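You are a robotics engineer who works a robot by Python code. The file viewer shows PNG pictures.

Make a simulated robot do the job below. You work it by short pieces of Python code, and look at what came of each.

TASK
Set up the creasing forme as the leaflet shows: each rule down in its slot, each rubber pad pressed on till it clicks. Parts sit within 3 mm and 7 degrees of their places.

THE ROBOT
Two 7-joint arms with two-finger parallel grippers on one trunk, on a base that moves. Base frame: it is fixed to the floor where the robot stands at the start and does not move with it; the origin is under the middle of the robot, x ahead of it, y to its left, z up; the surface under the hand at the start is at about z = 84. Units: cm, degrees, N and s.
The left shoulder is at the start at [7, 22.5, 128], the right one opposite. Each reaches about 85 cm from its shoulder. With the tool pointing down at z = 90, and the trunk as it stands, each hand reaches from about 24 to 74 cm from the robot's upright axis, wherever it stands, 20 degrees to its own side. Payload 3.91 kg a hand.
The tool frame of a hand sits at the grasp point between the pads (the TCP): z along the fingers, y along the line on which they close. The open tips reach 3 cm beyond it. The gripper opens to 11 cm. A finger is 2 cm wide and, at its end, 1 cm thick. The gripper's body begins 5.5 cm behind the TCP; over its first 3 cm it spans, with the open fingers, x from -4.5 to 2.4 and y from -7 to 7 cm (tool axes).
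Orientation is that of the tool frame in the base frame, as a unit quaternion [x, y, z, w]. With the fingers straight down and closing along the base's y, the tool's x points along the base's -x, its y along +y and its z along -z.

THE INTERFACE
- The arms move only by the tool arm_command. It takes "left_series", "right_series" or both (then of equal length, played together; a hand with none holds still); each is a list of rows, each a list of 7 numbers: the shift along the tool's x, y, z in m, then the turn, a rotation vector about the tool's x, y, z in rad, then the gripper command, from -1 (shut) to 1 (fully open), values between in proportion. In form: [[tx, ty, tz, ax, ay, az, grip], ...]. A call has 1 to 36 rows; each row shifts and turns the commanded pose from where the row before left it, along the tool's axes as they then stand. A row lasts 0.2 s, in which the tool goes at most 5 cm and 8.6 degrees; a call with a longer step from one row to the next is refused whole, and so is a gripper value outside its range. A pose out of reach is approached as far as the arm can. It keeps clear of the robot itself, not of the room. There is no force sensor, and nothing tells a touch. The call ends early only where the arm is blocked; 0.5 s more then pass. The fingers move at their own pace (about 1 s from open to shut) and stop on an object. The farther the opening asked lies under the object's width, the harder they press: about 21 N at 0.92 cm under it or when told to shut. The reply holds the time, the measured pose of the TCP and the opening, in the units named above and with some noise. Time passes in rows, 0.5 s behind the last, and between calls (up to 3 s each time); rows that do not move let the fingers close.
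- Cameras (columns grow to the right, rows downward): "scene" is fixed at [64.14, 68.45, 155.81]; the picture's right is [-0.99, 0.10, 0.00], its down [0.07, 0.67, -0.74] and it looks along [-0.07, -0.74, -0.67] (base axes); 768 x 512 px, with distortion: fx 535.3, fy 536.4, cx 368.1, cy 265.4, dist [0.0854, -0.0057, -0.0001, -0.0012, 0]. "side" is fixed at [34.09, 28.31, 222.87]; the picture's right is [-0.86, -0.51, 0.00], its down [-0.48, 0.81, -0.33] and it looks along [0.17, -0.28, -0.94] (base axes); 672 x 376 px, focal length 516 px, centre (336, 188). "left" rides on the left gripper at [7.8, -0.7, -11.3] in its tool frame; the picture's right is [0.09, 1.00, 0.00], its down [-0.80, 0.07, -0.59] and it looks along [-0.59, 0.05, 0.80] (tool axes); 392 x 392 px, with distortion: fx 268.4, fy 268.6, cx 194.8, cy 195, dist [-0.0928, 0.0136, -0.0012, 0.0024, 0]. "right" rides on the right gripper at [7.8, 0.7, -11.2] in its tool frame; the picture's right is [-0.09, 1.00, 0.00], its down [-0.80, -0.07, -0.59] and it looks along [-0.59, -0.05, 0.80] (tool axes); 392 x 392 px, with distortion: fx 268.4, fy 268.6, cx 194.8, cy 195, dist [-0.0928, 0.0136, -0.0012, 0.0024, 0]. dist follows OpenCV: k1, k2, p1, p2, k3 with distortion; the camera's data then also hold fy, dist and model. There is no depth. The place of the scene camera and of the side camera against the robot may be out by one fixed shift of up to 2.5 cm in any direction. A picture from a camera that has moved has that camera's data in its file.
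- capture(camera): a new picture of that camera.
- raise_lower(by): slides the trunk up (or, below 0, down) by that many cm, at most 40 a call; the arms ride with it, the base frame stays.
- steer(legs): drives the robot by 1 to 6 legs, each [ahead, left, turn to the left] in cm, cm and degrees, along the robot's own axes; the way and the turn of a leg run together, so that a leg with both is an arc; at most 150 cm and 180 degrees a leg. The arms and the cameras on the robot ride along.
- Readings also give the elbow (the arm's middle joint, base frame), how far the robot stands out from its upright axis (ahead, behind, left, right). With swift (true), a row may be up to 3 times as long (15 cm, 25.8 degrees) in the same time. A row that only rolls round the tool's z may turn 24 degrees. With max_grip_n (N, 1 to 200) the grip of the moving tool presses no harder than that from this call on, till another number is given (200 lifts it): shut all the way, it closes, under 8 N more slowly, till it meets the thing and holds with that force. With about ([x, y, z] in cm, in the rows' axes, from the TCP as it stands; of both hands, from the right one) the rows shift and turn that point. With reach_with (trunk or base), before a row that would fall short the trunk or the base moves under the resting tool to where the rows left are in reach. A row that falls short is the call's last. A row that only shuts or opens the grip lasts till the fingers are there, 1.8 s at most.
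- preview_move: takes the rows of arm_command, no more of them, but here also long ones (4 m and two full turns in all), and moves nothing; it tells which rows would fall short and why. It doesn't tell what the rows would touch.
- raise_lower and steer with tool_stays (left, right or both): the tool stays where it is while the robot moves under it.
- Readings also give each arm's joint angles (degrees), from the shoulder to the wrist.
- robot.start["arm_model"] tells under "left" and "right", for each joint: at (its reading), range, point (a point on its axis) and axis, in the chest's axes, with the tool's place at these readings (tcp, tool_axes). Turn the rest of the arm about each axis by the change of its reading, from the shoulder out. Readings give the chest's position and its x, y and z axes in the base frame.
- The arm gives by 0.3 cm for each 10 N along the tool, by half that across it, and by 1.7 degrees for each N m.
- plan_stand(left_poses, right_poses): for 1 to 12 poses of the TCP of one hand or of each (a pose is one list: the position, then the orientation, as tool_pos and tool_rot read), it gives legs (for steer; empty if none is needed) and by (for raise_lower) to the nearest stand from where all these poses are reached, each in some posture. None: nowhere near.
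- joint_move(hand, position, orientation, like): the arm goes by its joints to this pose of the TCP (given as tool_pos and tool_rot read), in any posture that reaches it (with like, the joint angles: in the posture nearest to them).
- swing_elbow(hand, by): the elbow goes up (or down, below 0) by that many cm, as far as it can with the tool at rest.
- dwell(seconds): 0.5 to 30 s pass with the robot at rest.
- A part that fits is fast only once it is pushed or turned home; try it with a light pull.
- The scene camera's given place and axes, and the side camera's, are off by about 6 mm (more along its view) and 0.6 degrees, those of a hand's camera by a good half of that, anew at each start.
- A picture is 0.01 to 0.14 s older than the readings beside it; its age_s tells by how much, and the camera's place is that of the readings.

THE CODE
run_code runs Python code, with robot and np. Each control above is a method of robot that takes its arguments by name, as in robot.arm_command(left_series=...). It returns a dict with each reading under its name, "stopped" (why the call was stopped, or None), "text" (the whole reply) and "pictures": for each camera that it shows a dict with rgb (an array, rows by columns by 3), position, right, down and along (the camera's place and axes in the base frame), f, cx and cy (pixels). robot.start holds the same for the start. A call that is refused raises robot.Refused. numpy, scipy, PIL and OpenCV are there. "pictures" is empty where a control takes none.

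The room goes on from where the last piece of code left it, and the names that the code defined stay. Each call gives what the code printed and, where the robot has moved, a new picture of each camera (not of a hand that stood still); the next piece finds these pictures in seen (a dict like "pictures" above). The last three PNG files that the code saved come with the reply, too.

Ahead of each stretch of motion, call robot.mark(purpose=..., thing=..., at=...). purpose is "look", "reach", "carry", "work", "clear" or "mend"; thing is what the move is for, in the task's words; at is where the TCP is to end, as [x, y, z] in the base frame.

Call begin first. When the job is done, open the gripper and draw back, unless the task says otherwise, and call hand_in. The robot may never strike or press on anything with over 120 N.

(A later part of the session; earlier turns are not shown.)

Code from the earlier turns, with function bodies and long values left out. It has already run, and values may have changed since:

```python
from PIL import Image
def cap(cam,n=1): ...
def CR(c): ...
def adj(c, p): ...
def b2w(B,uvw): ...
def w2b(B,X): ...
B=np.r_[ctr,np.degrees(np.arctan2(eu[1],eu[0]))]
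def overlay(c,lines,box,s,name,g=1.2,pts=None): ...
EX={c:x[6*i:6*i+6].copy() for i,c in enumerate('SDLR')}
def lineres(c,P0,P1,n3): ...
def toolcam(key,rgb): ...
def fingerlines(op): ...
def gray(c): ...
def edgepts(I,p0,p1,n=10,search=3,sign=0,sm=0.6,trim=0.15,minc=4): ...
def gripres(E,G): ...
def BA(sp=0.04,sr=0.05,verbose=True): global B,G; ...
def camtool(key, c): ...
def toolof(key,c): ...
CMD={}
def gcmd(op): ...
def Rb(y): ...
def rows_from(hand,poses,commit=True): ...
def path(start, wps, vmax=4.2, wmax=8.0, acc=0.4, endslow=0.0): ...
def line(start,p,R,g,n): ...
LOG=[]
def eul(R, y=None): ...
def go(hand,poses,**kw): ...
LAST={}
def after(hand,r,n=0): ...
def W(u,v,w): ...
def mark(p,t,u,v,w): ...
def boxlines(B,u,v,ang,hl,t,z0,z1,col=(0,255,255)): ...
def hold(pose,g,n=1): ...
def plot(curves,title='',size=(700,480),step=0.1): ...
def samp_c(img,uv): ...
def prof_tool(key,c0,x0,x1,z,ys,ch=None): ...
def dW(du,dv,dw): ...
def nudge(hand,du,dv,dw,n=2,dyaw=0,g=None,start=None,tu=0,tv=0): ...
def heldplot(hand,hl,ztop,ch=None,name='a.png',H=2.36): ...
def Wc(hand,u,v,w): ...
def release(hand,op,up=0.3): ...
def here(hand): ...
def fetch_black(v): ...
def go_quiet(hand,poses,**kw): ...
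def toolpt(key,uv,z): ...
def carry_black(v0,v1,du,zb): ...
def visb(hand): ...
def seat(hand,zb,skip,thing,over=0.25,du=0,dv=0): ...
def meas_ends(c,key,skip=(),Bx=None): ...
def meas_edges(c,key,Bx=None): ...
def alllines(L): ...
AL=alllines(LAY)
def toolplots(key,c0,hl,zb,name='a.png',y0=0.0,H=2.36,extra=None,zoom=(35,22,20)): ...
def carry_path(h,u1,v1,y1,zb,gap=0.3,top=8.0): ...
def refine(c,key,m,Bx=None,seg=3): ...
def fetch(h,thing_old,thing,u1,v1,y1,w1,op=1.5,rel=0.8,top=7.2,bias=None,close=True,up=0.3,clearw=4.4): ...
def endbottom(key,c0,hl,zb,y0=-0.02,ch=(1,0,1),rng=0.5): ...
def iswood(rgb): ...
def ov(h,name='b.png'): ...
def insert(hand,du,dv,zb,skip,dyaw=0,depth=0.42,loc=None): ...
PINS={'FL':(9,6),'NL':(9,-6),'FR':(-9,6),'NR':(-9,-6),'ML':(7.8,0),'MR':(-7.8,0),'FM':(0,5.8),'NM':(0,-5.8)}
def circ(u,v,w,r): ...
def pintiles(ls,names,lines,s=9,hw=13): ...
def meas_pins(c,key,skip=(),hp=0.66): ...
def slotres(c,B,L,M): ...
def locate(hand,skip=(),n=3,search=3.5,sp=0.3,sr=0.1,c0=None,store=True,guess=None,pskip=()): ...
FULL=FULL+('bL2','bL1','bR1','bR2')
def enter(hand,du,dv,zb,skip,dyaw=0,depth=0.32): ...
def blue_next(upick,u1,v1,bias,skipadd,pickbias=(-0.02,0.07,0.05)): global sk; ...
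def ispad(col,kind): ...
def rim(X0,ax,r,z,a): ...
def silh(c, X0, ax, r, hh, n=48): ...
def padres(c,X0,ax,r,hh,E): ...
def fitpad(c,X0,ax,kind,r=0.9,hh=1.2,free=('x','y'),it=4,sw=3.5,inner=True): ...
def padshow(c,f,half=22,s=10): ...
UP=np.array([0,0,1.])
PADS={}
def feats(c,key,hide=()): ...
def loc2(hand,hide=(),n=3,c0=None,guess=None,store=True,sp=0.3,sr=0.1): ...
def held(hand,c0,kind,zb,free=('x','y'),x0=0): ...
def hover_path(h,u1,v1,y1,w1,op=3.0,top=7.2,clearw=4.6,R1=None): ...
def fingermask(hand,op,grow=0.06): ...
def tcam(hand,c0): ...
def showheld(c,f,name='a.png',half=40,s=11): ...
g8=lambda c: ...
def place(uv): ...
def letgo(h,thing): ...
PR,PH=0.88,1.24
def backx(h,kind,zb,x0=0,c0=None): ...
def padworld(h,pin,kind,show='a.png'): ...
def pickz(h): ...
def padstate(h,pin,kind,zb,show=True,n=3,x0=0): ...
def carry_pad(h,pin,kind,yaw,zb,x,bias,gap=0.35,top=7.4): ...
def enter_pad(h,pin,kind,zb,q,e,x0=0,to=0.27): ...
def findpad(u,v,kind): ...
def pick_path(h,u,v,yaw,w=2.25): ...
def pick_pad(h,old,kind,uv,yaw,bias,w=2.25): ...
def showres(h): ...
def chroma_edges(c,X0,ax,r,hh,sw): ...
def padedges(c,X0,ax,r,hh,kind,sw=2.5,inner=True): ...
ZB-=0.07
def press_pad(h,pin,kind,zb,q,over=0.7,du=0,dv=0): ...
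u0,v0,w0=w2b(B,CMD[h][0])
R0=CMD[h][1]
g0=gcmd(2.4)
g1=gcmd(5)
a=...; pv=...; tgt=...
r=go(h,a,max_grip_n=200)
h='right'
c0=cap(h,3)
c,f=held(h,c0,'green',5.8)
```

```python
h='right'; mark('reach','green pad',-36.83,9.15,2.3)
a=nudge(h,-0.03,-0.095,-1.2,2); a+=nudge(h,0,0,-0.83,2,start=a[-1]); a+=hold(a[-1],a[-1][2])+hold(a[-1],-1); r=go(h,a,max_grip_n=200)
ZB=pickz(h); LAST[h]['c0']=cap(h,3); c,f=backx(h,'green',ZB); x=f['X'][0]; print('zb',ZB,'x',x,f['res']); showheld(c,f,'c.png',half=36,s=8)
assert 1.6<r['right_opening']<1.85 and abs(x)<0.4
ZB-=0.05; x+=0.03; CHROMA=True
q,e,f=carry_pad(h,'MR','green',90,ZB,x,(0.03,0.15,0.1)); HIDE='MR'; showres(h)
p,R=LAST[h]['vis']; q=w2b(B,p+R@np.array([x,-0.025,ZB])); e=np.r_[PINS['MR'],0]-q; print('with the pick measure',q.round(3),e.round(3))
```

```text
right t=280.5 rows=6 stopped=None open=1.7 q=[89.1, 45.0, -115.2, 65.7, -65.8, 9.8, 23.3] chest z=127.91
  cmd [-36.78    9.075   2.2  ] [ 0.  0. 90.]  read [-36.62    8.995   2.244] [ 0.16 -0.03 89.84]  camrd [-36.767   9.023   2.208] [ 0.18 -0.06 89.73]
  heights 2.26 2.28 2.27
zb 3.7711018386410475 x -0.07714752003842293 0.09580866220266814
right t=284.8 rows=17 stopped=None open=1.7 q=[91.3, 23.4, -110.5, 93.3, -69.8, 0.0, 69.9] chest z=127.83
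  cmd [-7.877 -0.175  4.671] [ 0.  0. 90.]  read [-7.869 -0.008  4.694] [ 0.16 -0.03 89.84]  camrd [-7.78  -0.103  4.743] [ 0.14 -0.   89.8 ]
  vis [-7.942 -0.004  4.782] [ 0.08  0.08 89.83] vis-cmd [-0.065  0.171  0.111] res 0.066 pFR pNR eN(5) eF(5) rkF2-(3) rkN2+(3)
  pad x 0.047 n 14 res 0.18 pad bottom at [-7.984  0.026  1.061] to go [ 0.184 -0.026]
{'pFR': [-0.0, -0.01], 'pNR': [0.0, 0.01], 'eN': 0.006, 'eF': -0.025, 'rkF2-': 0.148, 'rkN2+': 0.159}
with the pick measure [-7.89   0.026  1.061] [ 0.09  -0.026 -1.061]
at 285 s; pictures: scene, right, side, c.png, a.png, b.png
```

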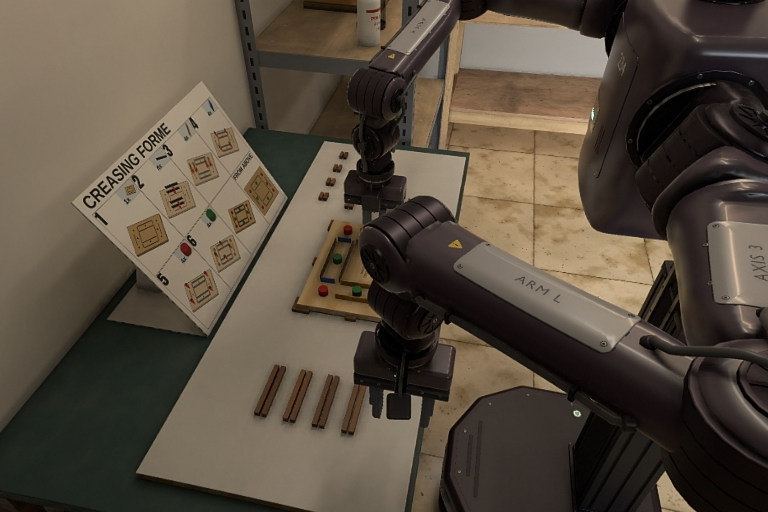

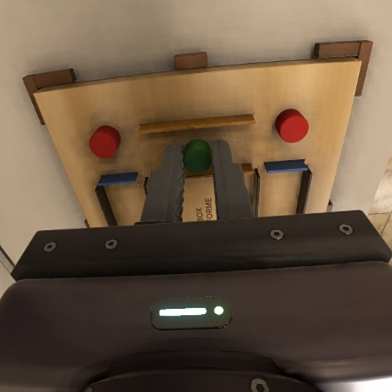

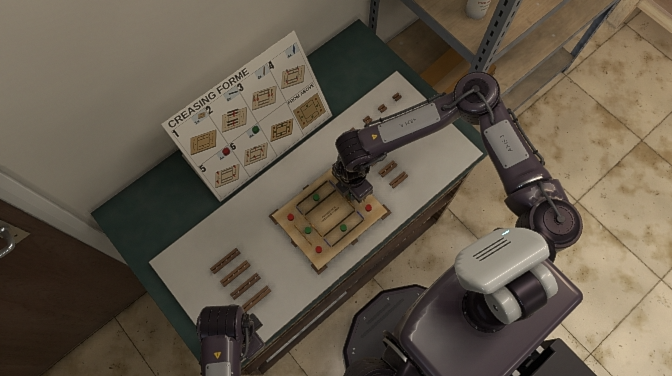

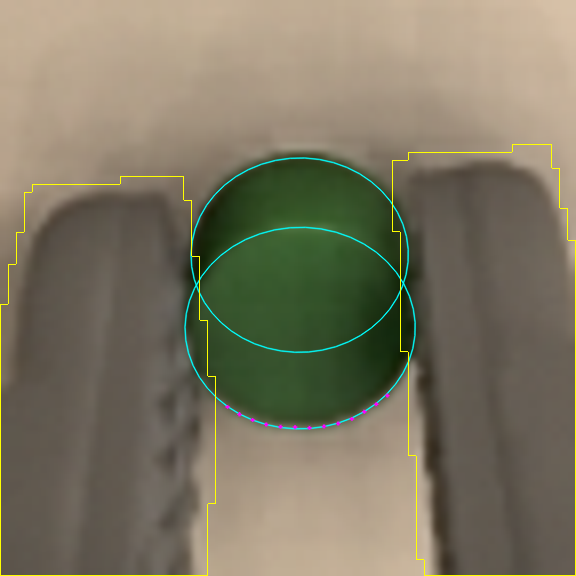

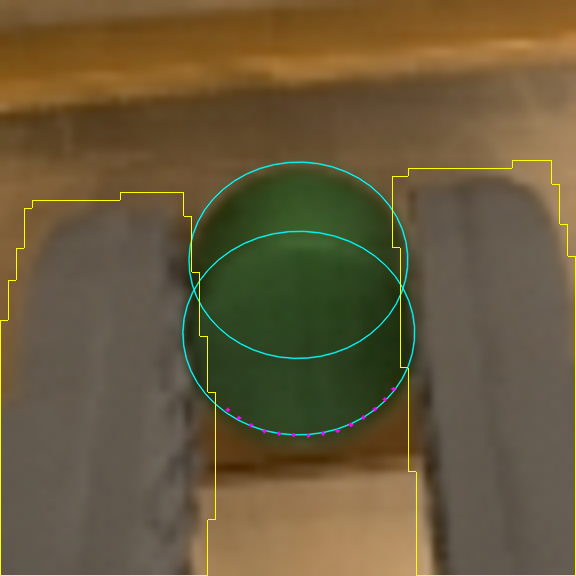

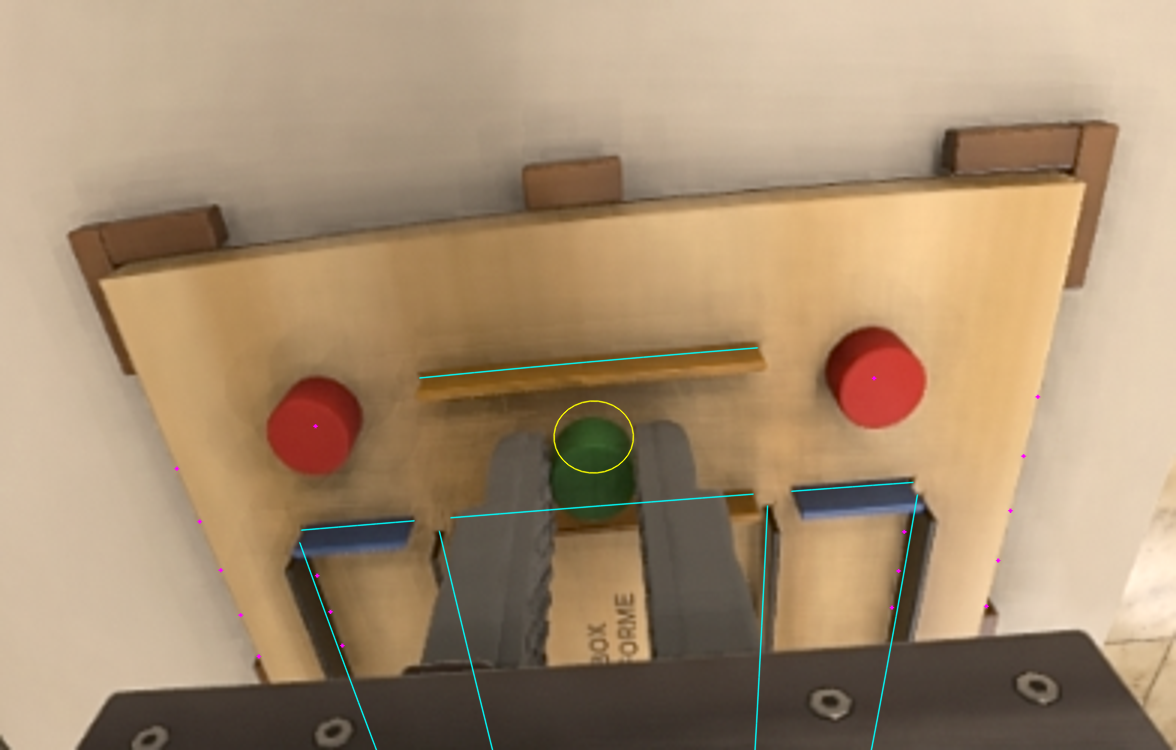

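```python
ok,q2,b0=enter_pad(h,'MR','green',ZB,q,np.array([0.095,-0.025,0]),x); print(ok)
if ok: print('fast',press_pad(h,'MR','green',ZB,q2))
```

```text
right t=286.0 rows=5 stopped=None open=1.7 q=[90.6, 23.2, -110.8, 92.9, -69.1, -0.7, 69.8] chest z=127.83
  cmd [-7.782 -0.2    3.88 ] [ 0.  0. 90.]  read [-7.715 -0.176  4.114] [ 0.09  0.07 89.84]  camrd [-7.812 -0.114  4.073] [ 0.2   0.13 89.79]
  vis [-7.849 -0.062  4.134] [ 0.15  0.23 89.81] vis-cmd [-0.067  0.138  0.254] res 0.079 pFR pNR eN(5) eF(5) rkF2-(2) rkN2+(3)
  pad x 0.038 n 14 res 0.07 pad bottom at [-7.877 -0.023  0.413] to go [0.077 0.023]
  held back 0.143
True
right t=287.9 rows=8 stopped=None open=1.72 q=[89.9, 22.8, -111.0, 92.2, -68.8, -1.1, 69.5] chest z=127.82
  cmd [-7.782 -0.2    3.317] [ 0.  0. 90.]  read [-7.73  -0.066  3.484] [ 0.    0.   89.84]  camrd [-7.604 -0.145  3.518] [ 0.09  0.14 89.78]
  vis [-7.802 -0.027  3.58 ] [ 0.05  0.21 89.85] vis-cmd [-0.02   0.173  0.263] res 0.068 pFR pNR eN(4) eF(4) rkF2-(2) rkN2+(2)
  pad height if on the pin axis -0.056 n 13 res 0.18
right t=289.3 rows=6 stopped=None open=1.79 q=[90.2, 22.9, -110.7, 92.6, -69.3, -1.0, 69.8] chest z=127.83
  cmd [-7.782 -0.2    3.817] [ 0.  0. 90.]  read [-7.878 -0.037  3.884] [-0.13  0.19 89.68]  camrd [-7.794 -0.097  3.867] [-0.06  0.12 89.79]
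  vis [-7.85  -0.035  3.859] [-0.12  0.21 89.93] vis-cmd [-0.068  0.165  0.042] res 0.07 pFR pNR eN(4) eF(4) rkF2-(3) rkN2+(3)
  pad height if on the pin axis -0.051 n 14 res 0.12
  pressed: hand 3.58 pad -0.056 x -0.054 | pulled: hand 3.859 pad -0.051 x 0.062
fast True
at 289 s; pictures: scene, right, side, b.png, a.png
```

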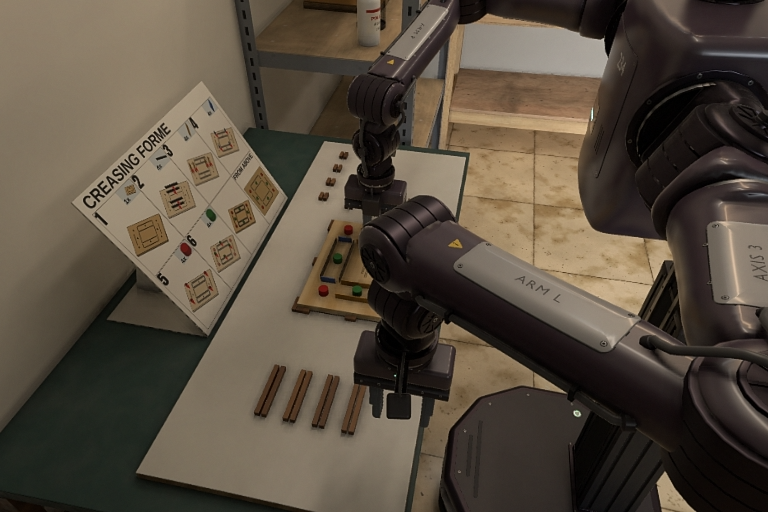

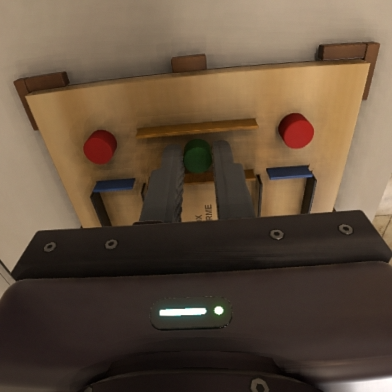

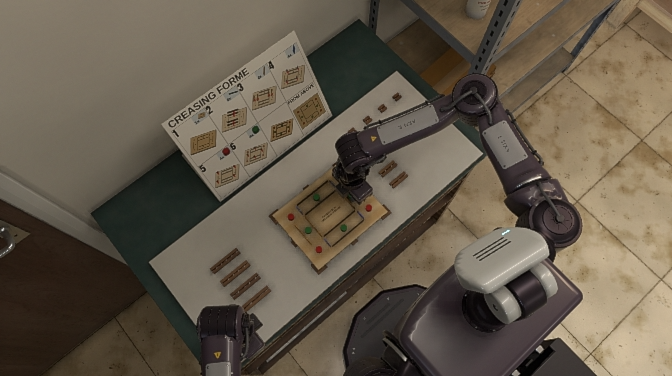

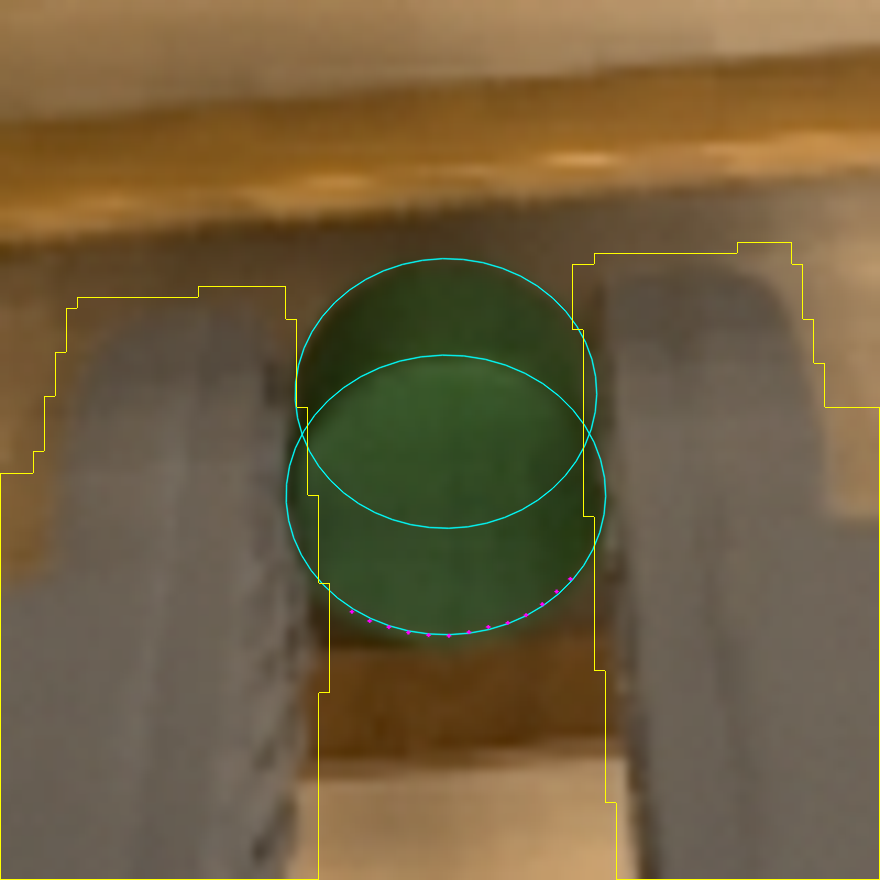

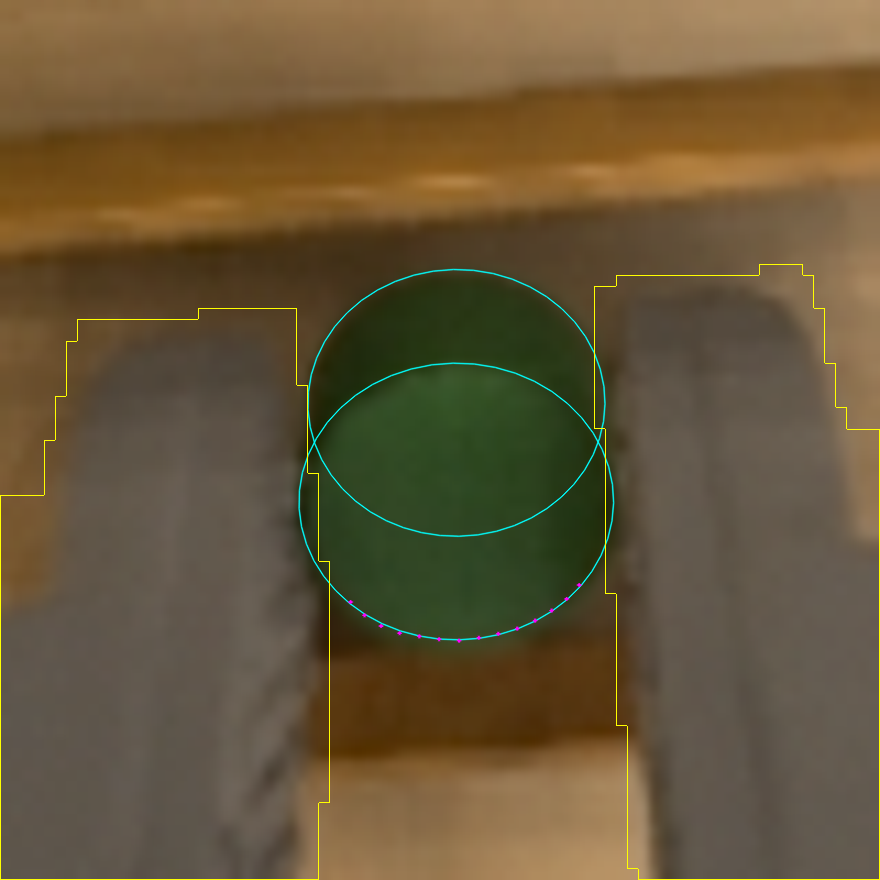

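```python
PADS['MR']='green'; CHROMA=False
h='right'; u0,v0,w0=w2b(B,CMD[h][0]); R0=CMD[h][1]; g0=gcmd(2.4); g1=gcmd(5)
for tgt in ((-30,-9,13),(-28,-6,12)):
    a=line(CMD[h],W(u0,v0,5.0),R0,g0,1); a+=path(a[-1],[(W(u0-.1,v0-.05,6.4),R0,g0),(W(-12,-1.8,9.2),R0,g1),(W(*tgt),R0,g1)],vmax=4,acc=0.4)
    pv=robot.preview_move(right_series=rows_from(h,a,False))['text']; print(tgt,pv[:200])
    if 'every row' in pv: break
assert 'every row' in pv
mark('clear','green pad',*tgt); go_quiet(h,hold(CMD[h],g0,2)); r=go(h,a,max_grip_n=200)
S=cap('scene',6); D=cap('side',8); cS=adj(S,EX['S']); cD=adj(D,EX['D'])
for n,kind in PADS.items():
    o=[]
    for c_ in (cS,cD):
        f=fitpad(c_,W(*PINS[n],0),UP,kind,PR,PH,sw=2,inner=False); o.append(None if f is None else ((w2b(B,f['X'])[:2]-PINS[n]).round(2).tolist(),len(f['E'])))
    print(n,kind,o)
Image.fromarray(overlay(cD,[],(255,145,405,285),7,None,1.3)).save('a.png')
```

```text
(-30, -9, 13) every row is in reach
  (t 290.3 open 2.38 stopped None [-7.83 -0.23  3.98] )
right t=292.8 rows=10 stopped=None open=4.98 q=[116.7, 70.4, -123.5, 123.4, -78.2, 2.7, 51.0] chest z=127.68
  cmd [-30.  -9.  13.] [ 0.  0. 90.]  read [-29.933  -8.912  13.064] [ 0.16 -0.03 89.93]  camrd [-29.962  -8.96   13.074] [ 0.15 -0.01 89.82]
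FR red [([-0.06, -0.03], 48), ([0.03, -0.05], 48)]
NR red [None, ([0.06, -0.0], 48)]
NL red [None, ([0.06, 0.01], 48)]
FL red [([-0.01, 0.02], 48), ([-0.0, -0.01], 48)]
FM green [([-0.03, 0.0], 48), ([0.07, 0.07], 48)]
NM green [None, ([0.06, -0.02], 48)]
ML green [([-0.02, 0.04], 30), ([0.08, 0.02], 48)]
MR green [None, ([0.08, -0.03], 48)]
at 293 s; pictures: scene, right, side, a.png
```

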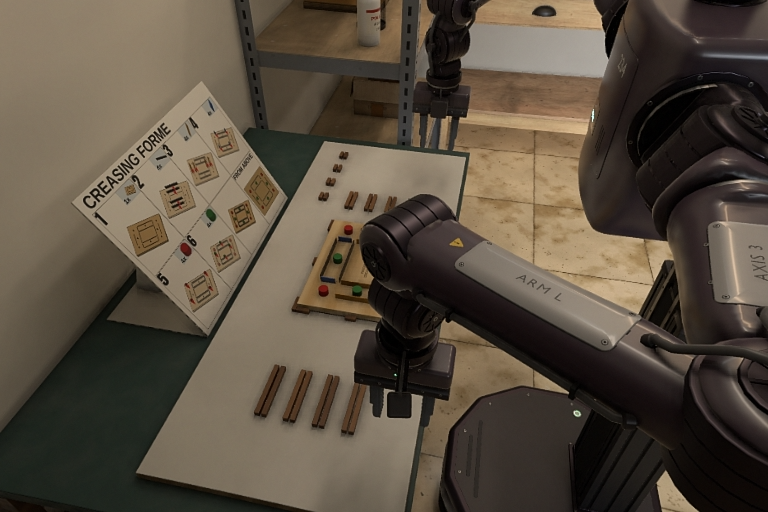

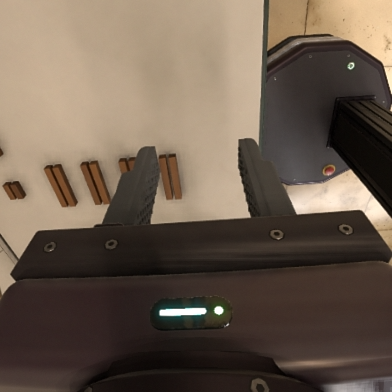

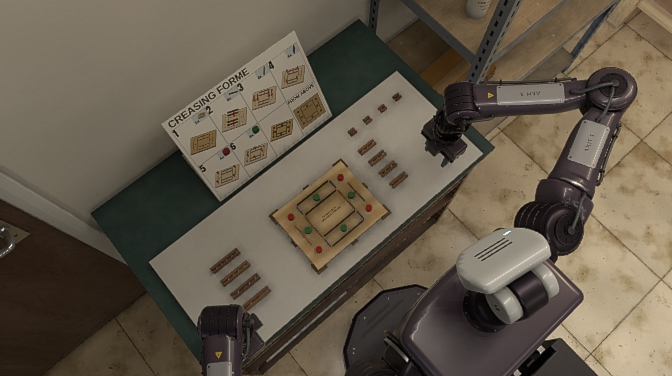

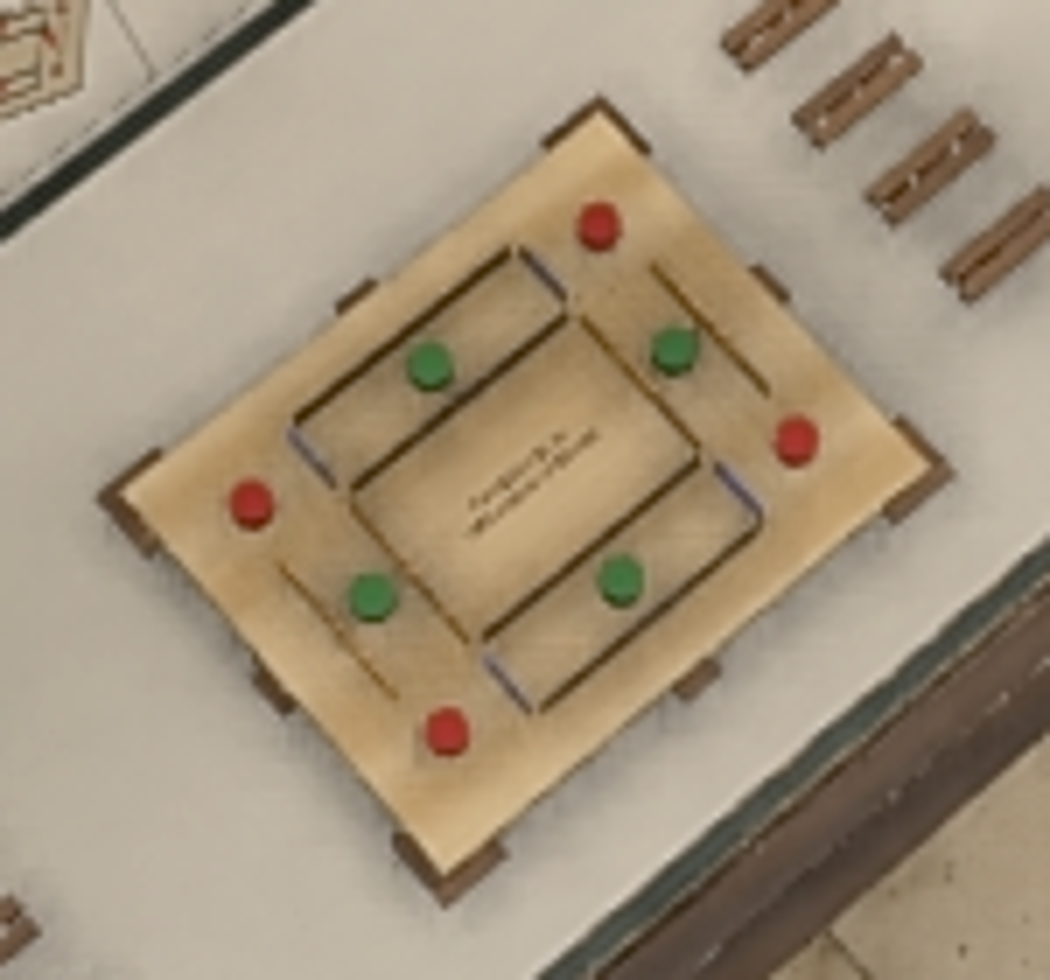

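```python
ims=[]
for t in (242.8,257.8,273.6,289.3):
    l=[l for hh,l in LOG if l['r']['time_s']==t and 'c2' in l][-1]; L_=[]
    for n in FULL+('lFL','lNL','lFR','lNR') if isinstance(FULL,tuple) else list(FULL)+['lFL','lNL','lFR','lNR']:
        m,d,hl=AL[n]; m=np.array(m); d=np.array(d); s=np.linspace(-(hl-.1),hl-.1,15)
        for seg in (s[:3],s[6:9],s[-3:]):
            P=b2w(B,np.c_[m+d*seg[:,None],np.full(len(seg),1.17)]); Y=(P-l['c2']['position'])@CR(l['c2']).T
            if (np.abs(Y[:,:2]).max(1)<0.9*Y[:,2]).all(): L_.append((P,(0,255,255)))
    ims.append(overlay(l['c2'],L_,(20,10,380,225),4.0,None,1.4))
Image.fromarray(np.vstack(ims[:2])).save('a.png'); Image.fromarray(np.vstack(ims[2:])).save('b.png')
```

```text
at 293 s; pictures: a.png, b.png
```

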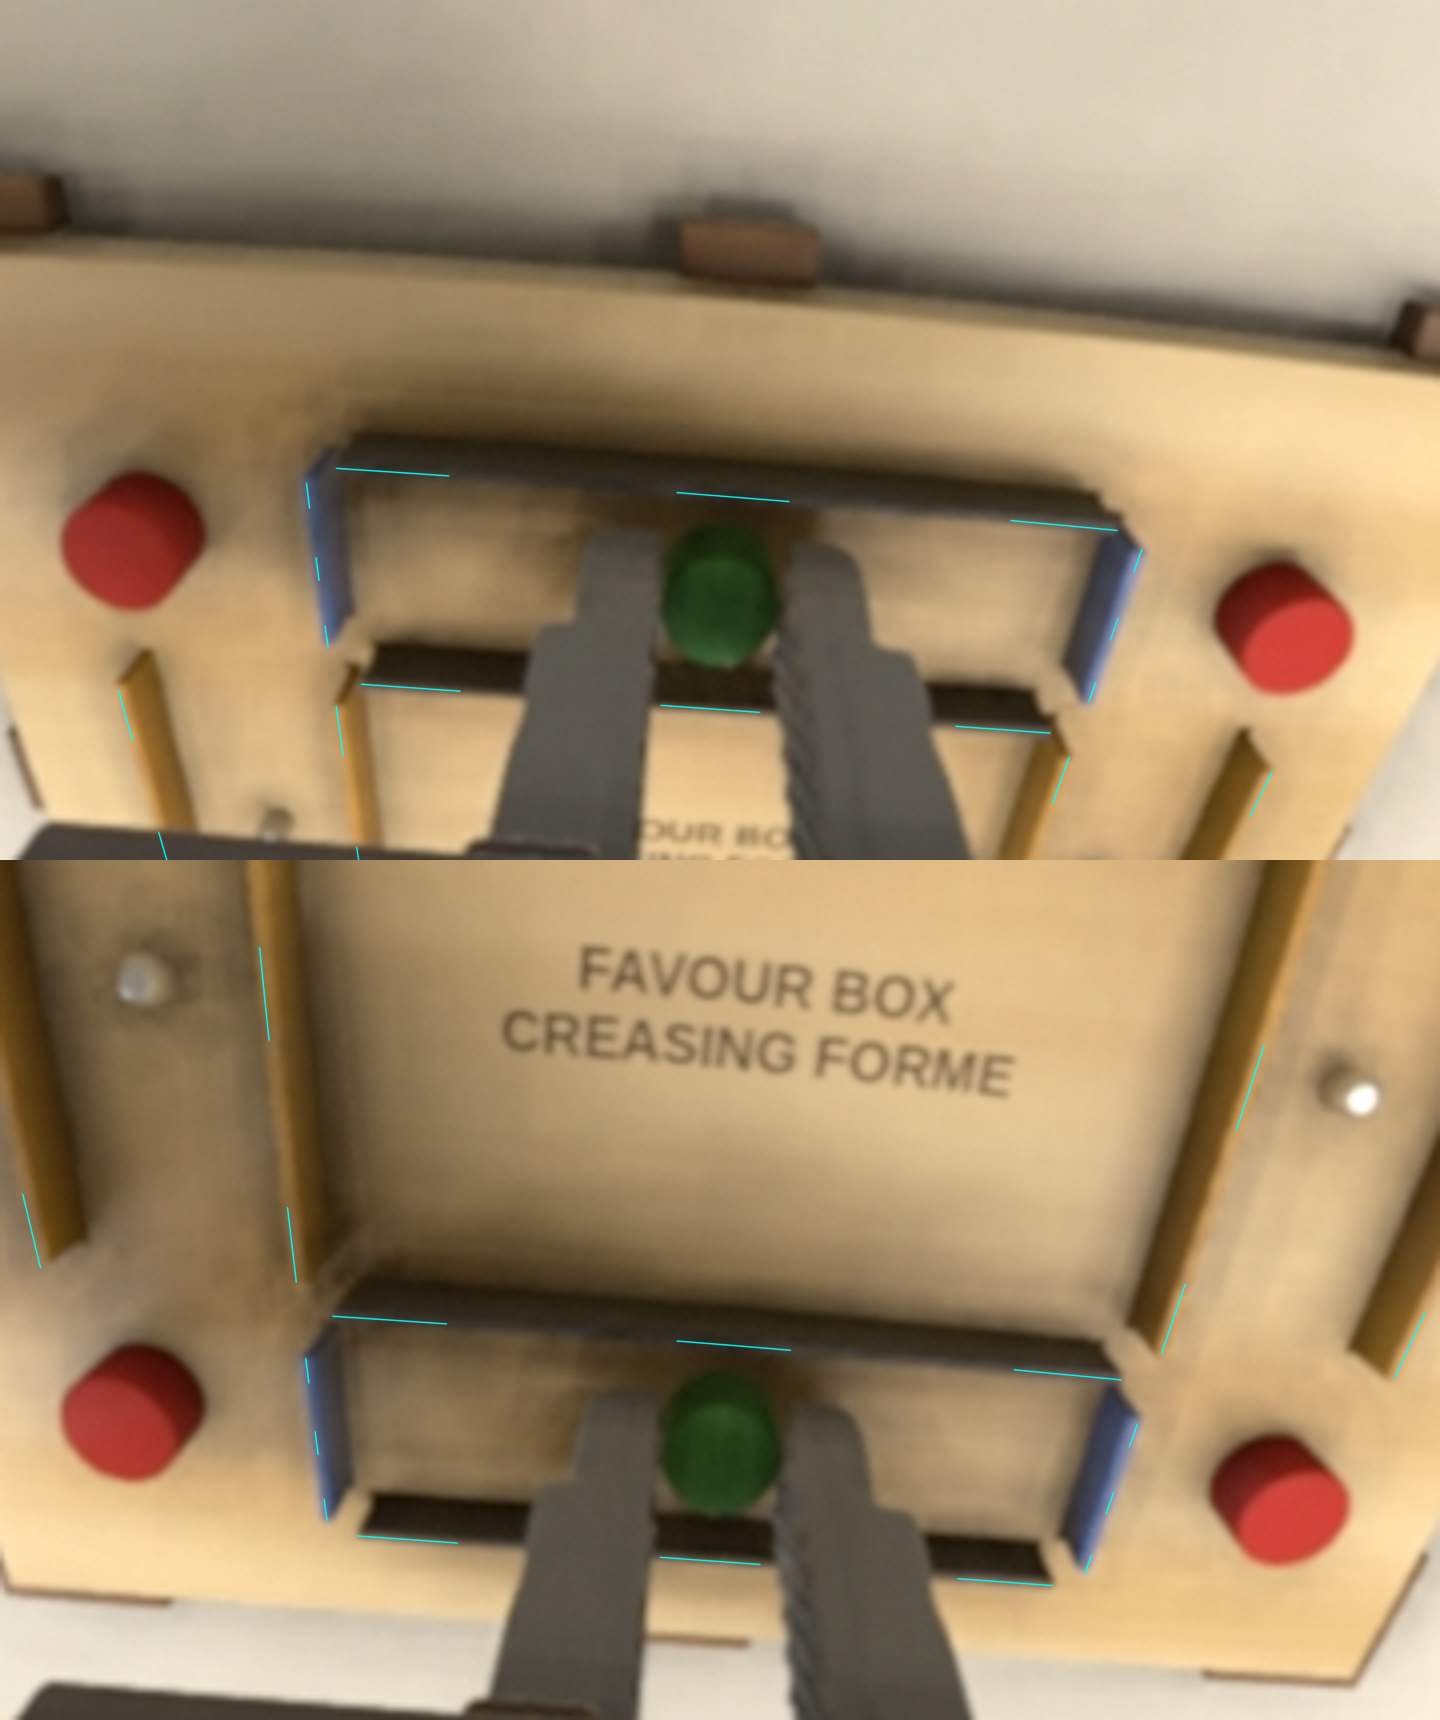

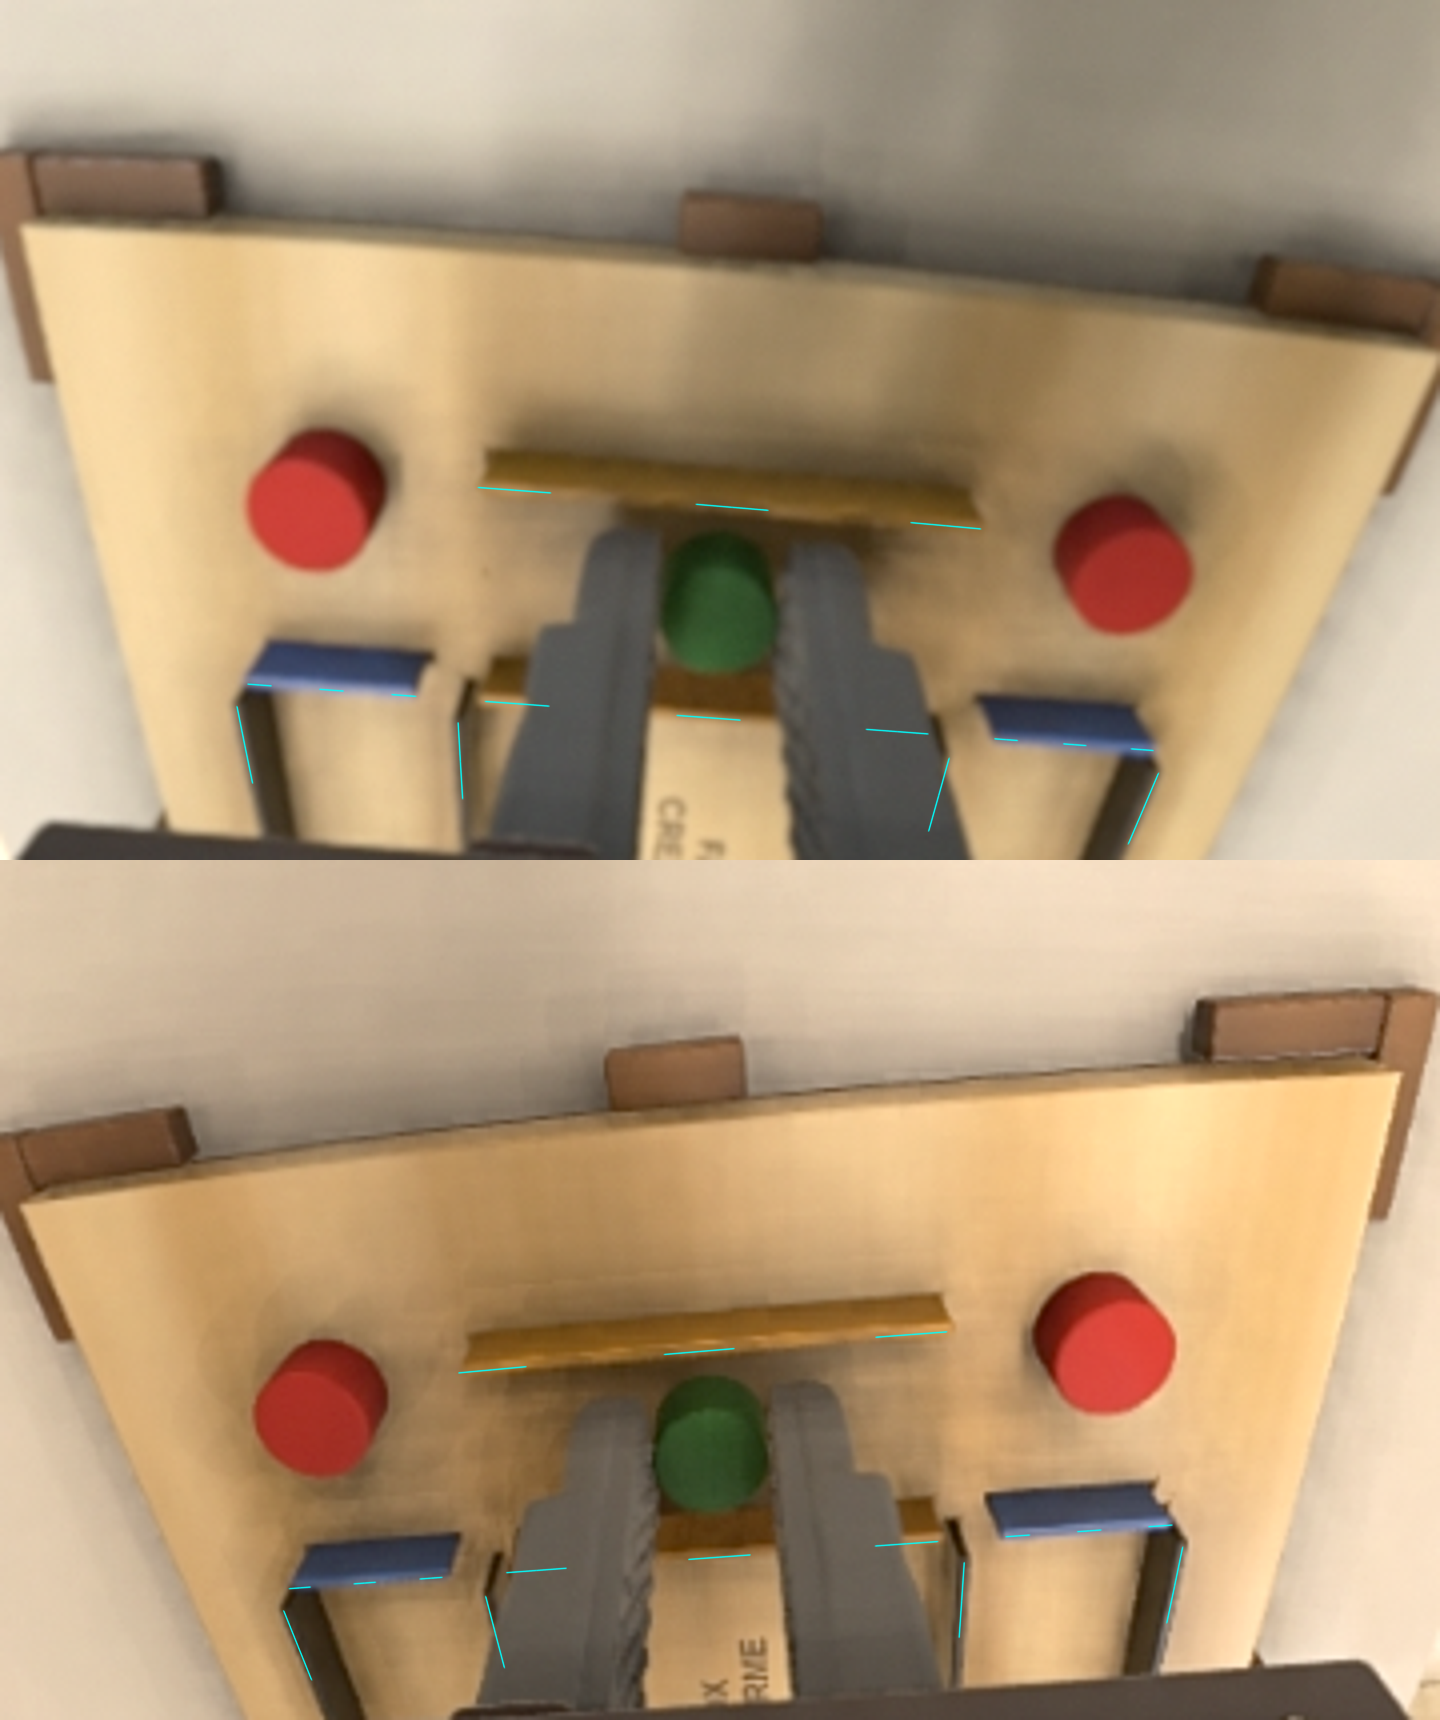

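Request:
hand_in()

```text
Handed in.
```

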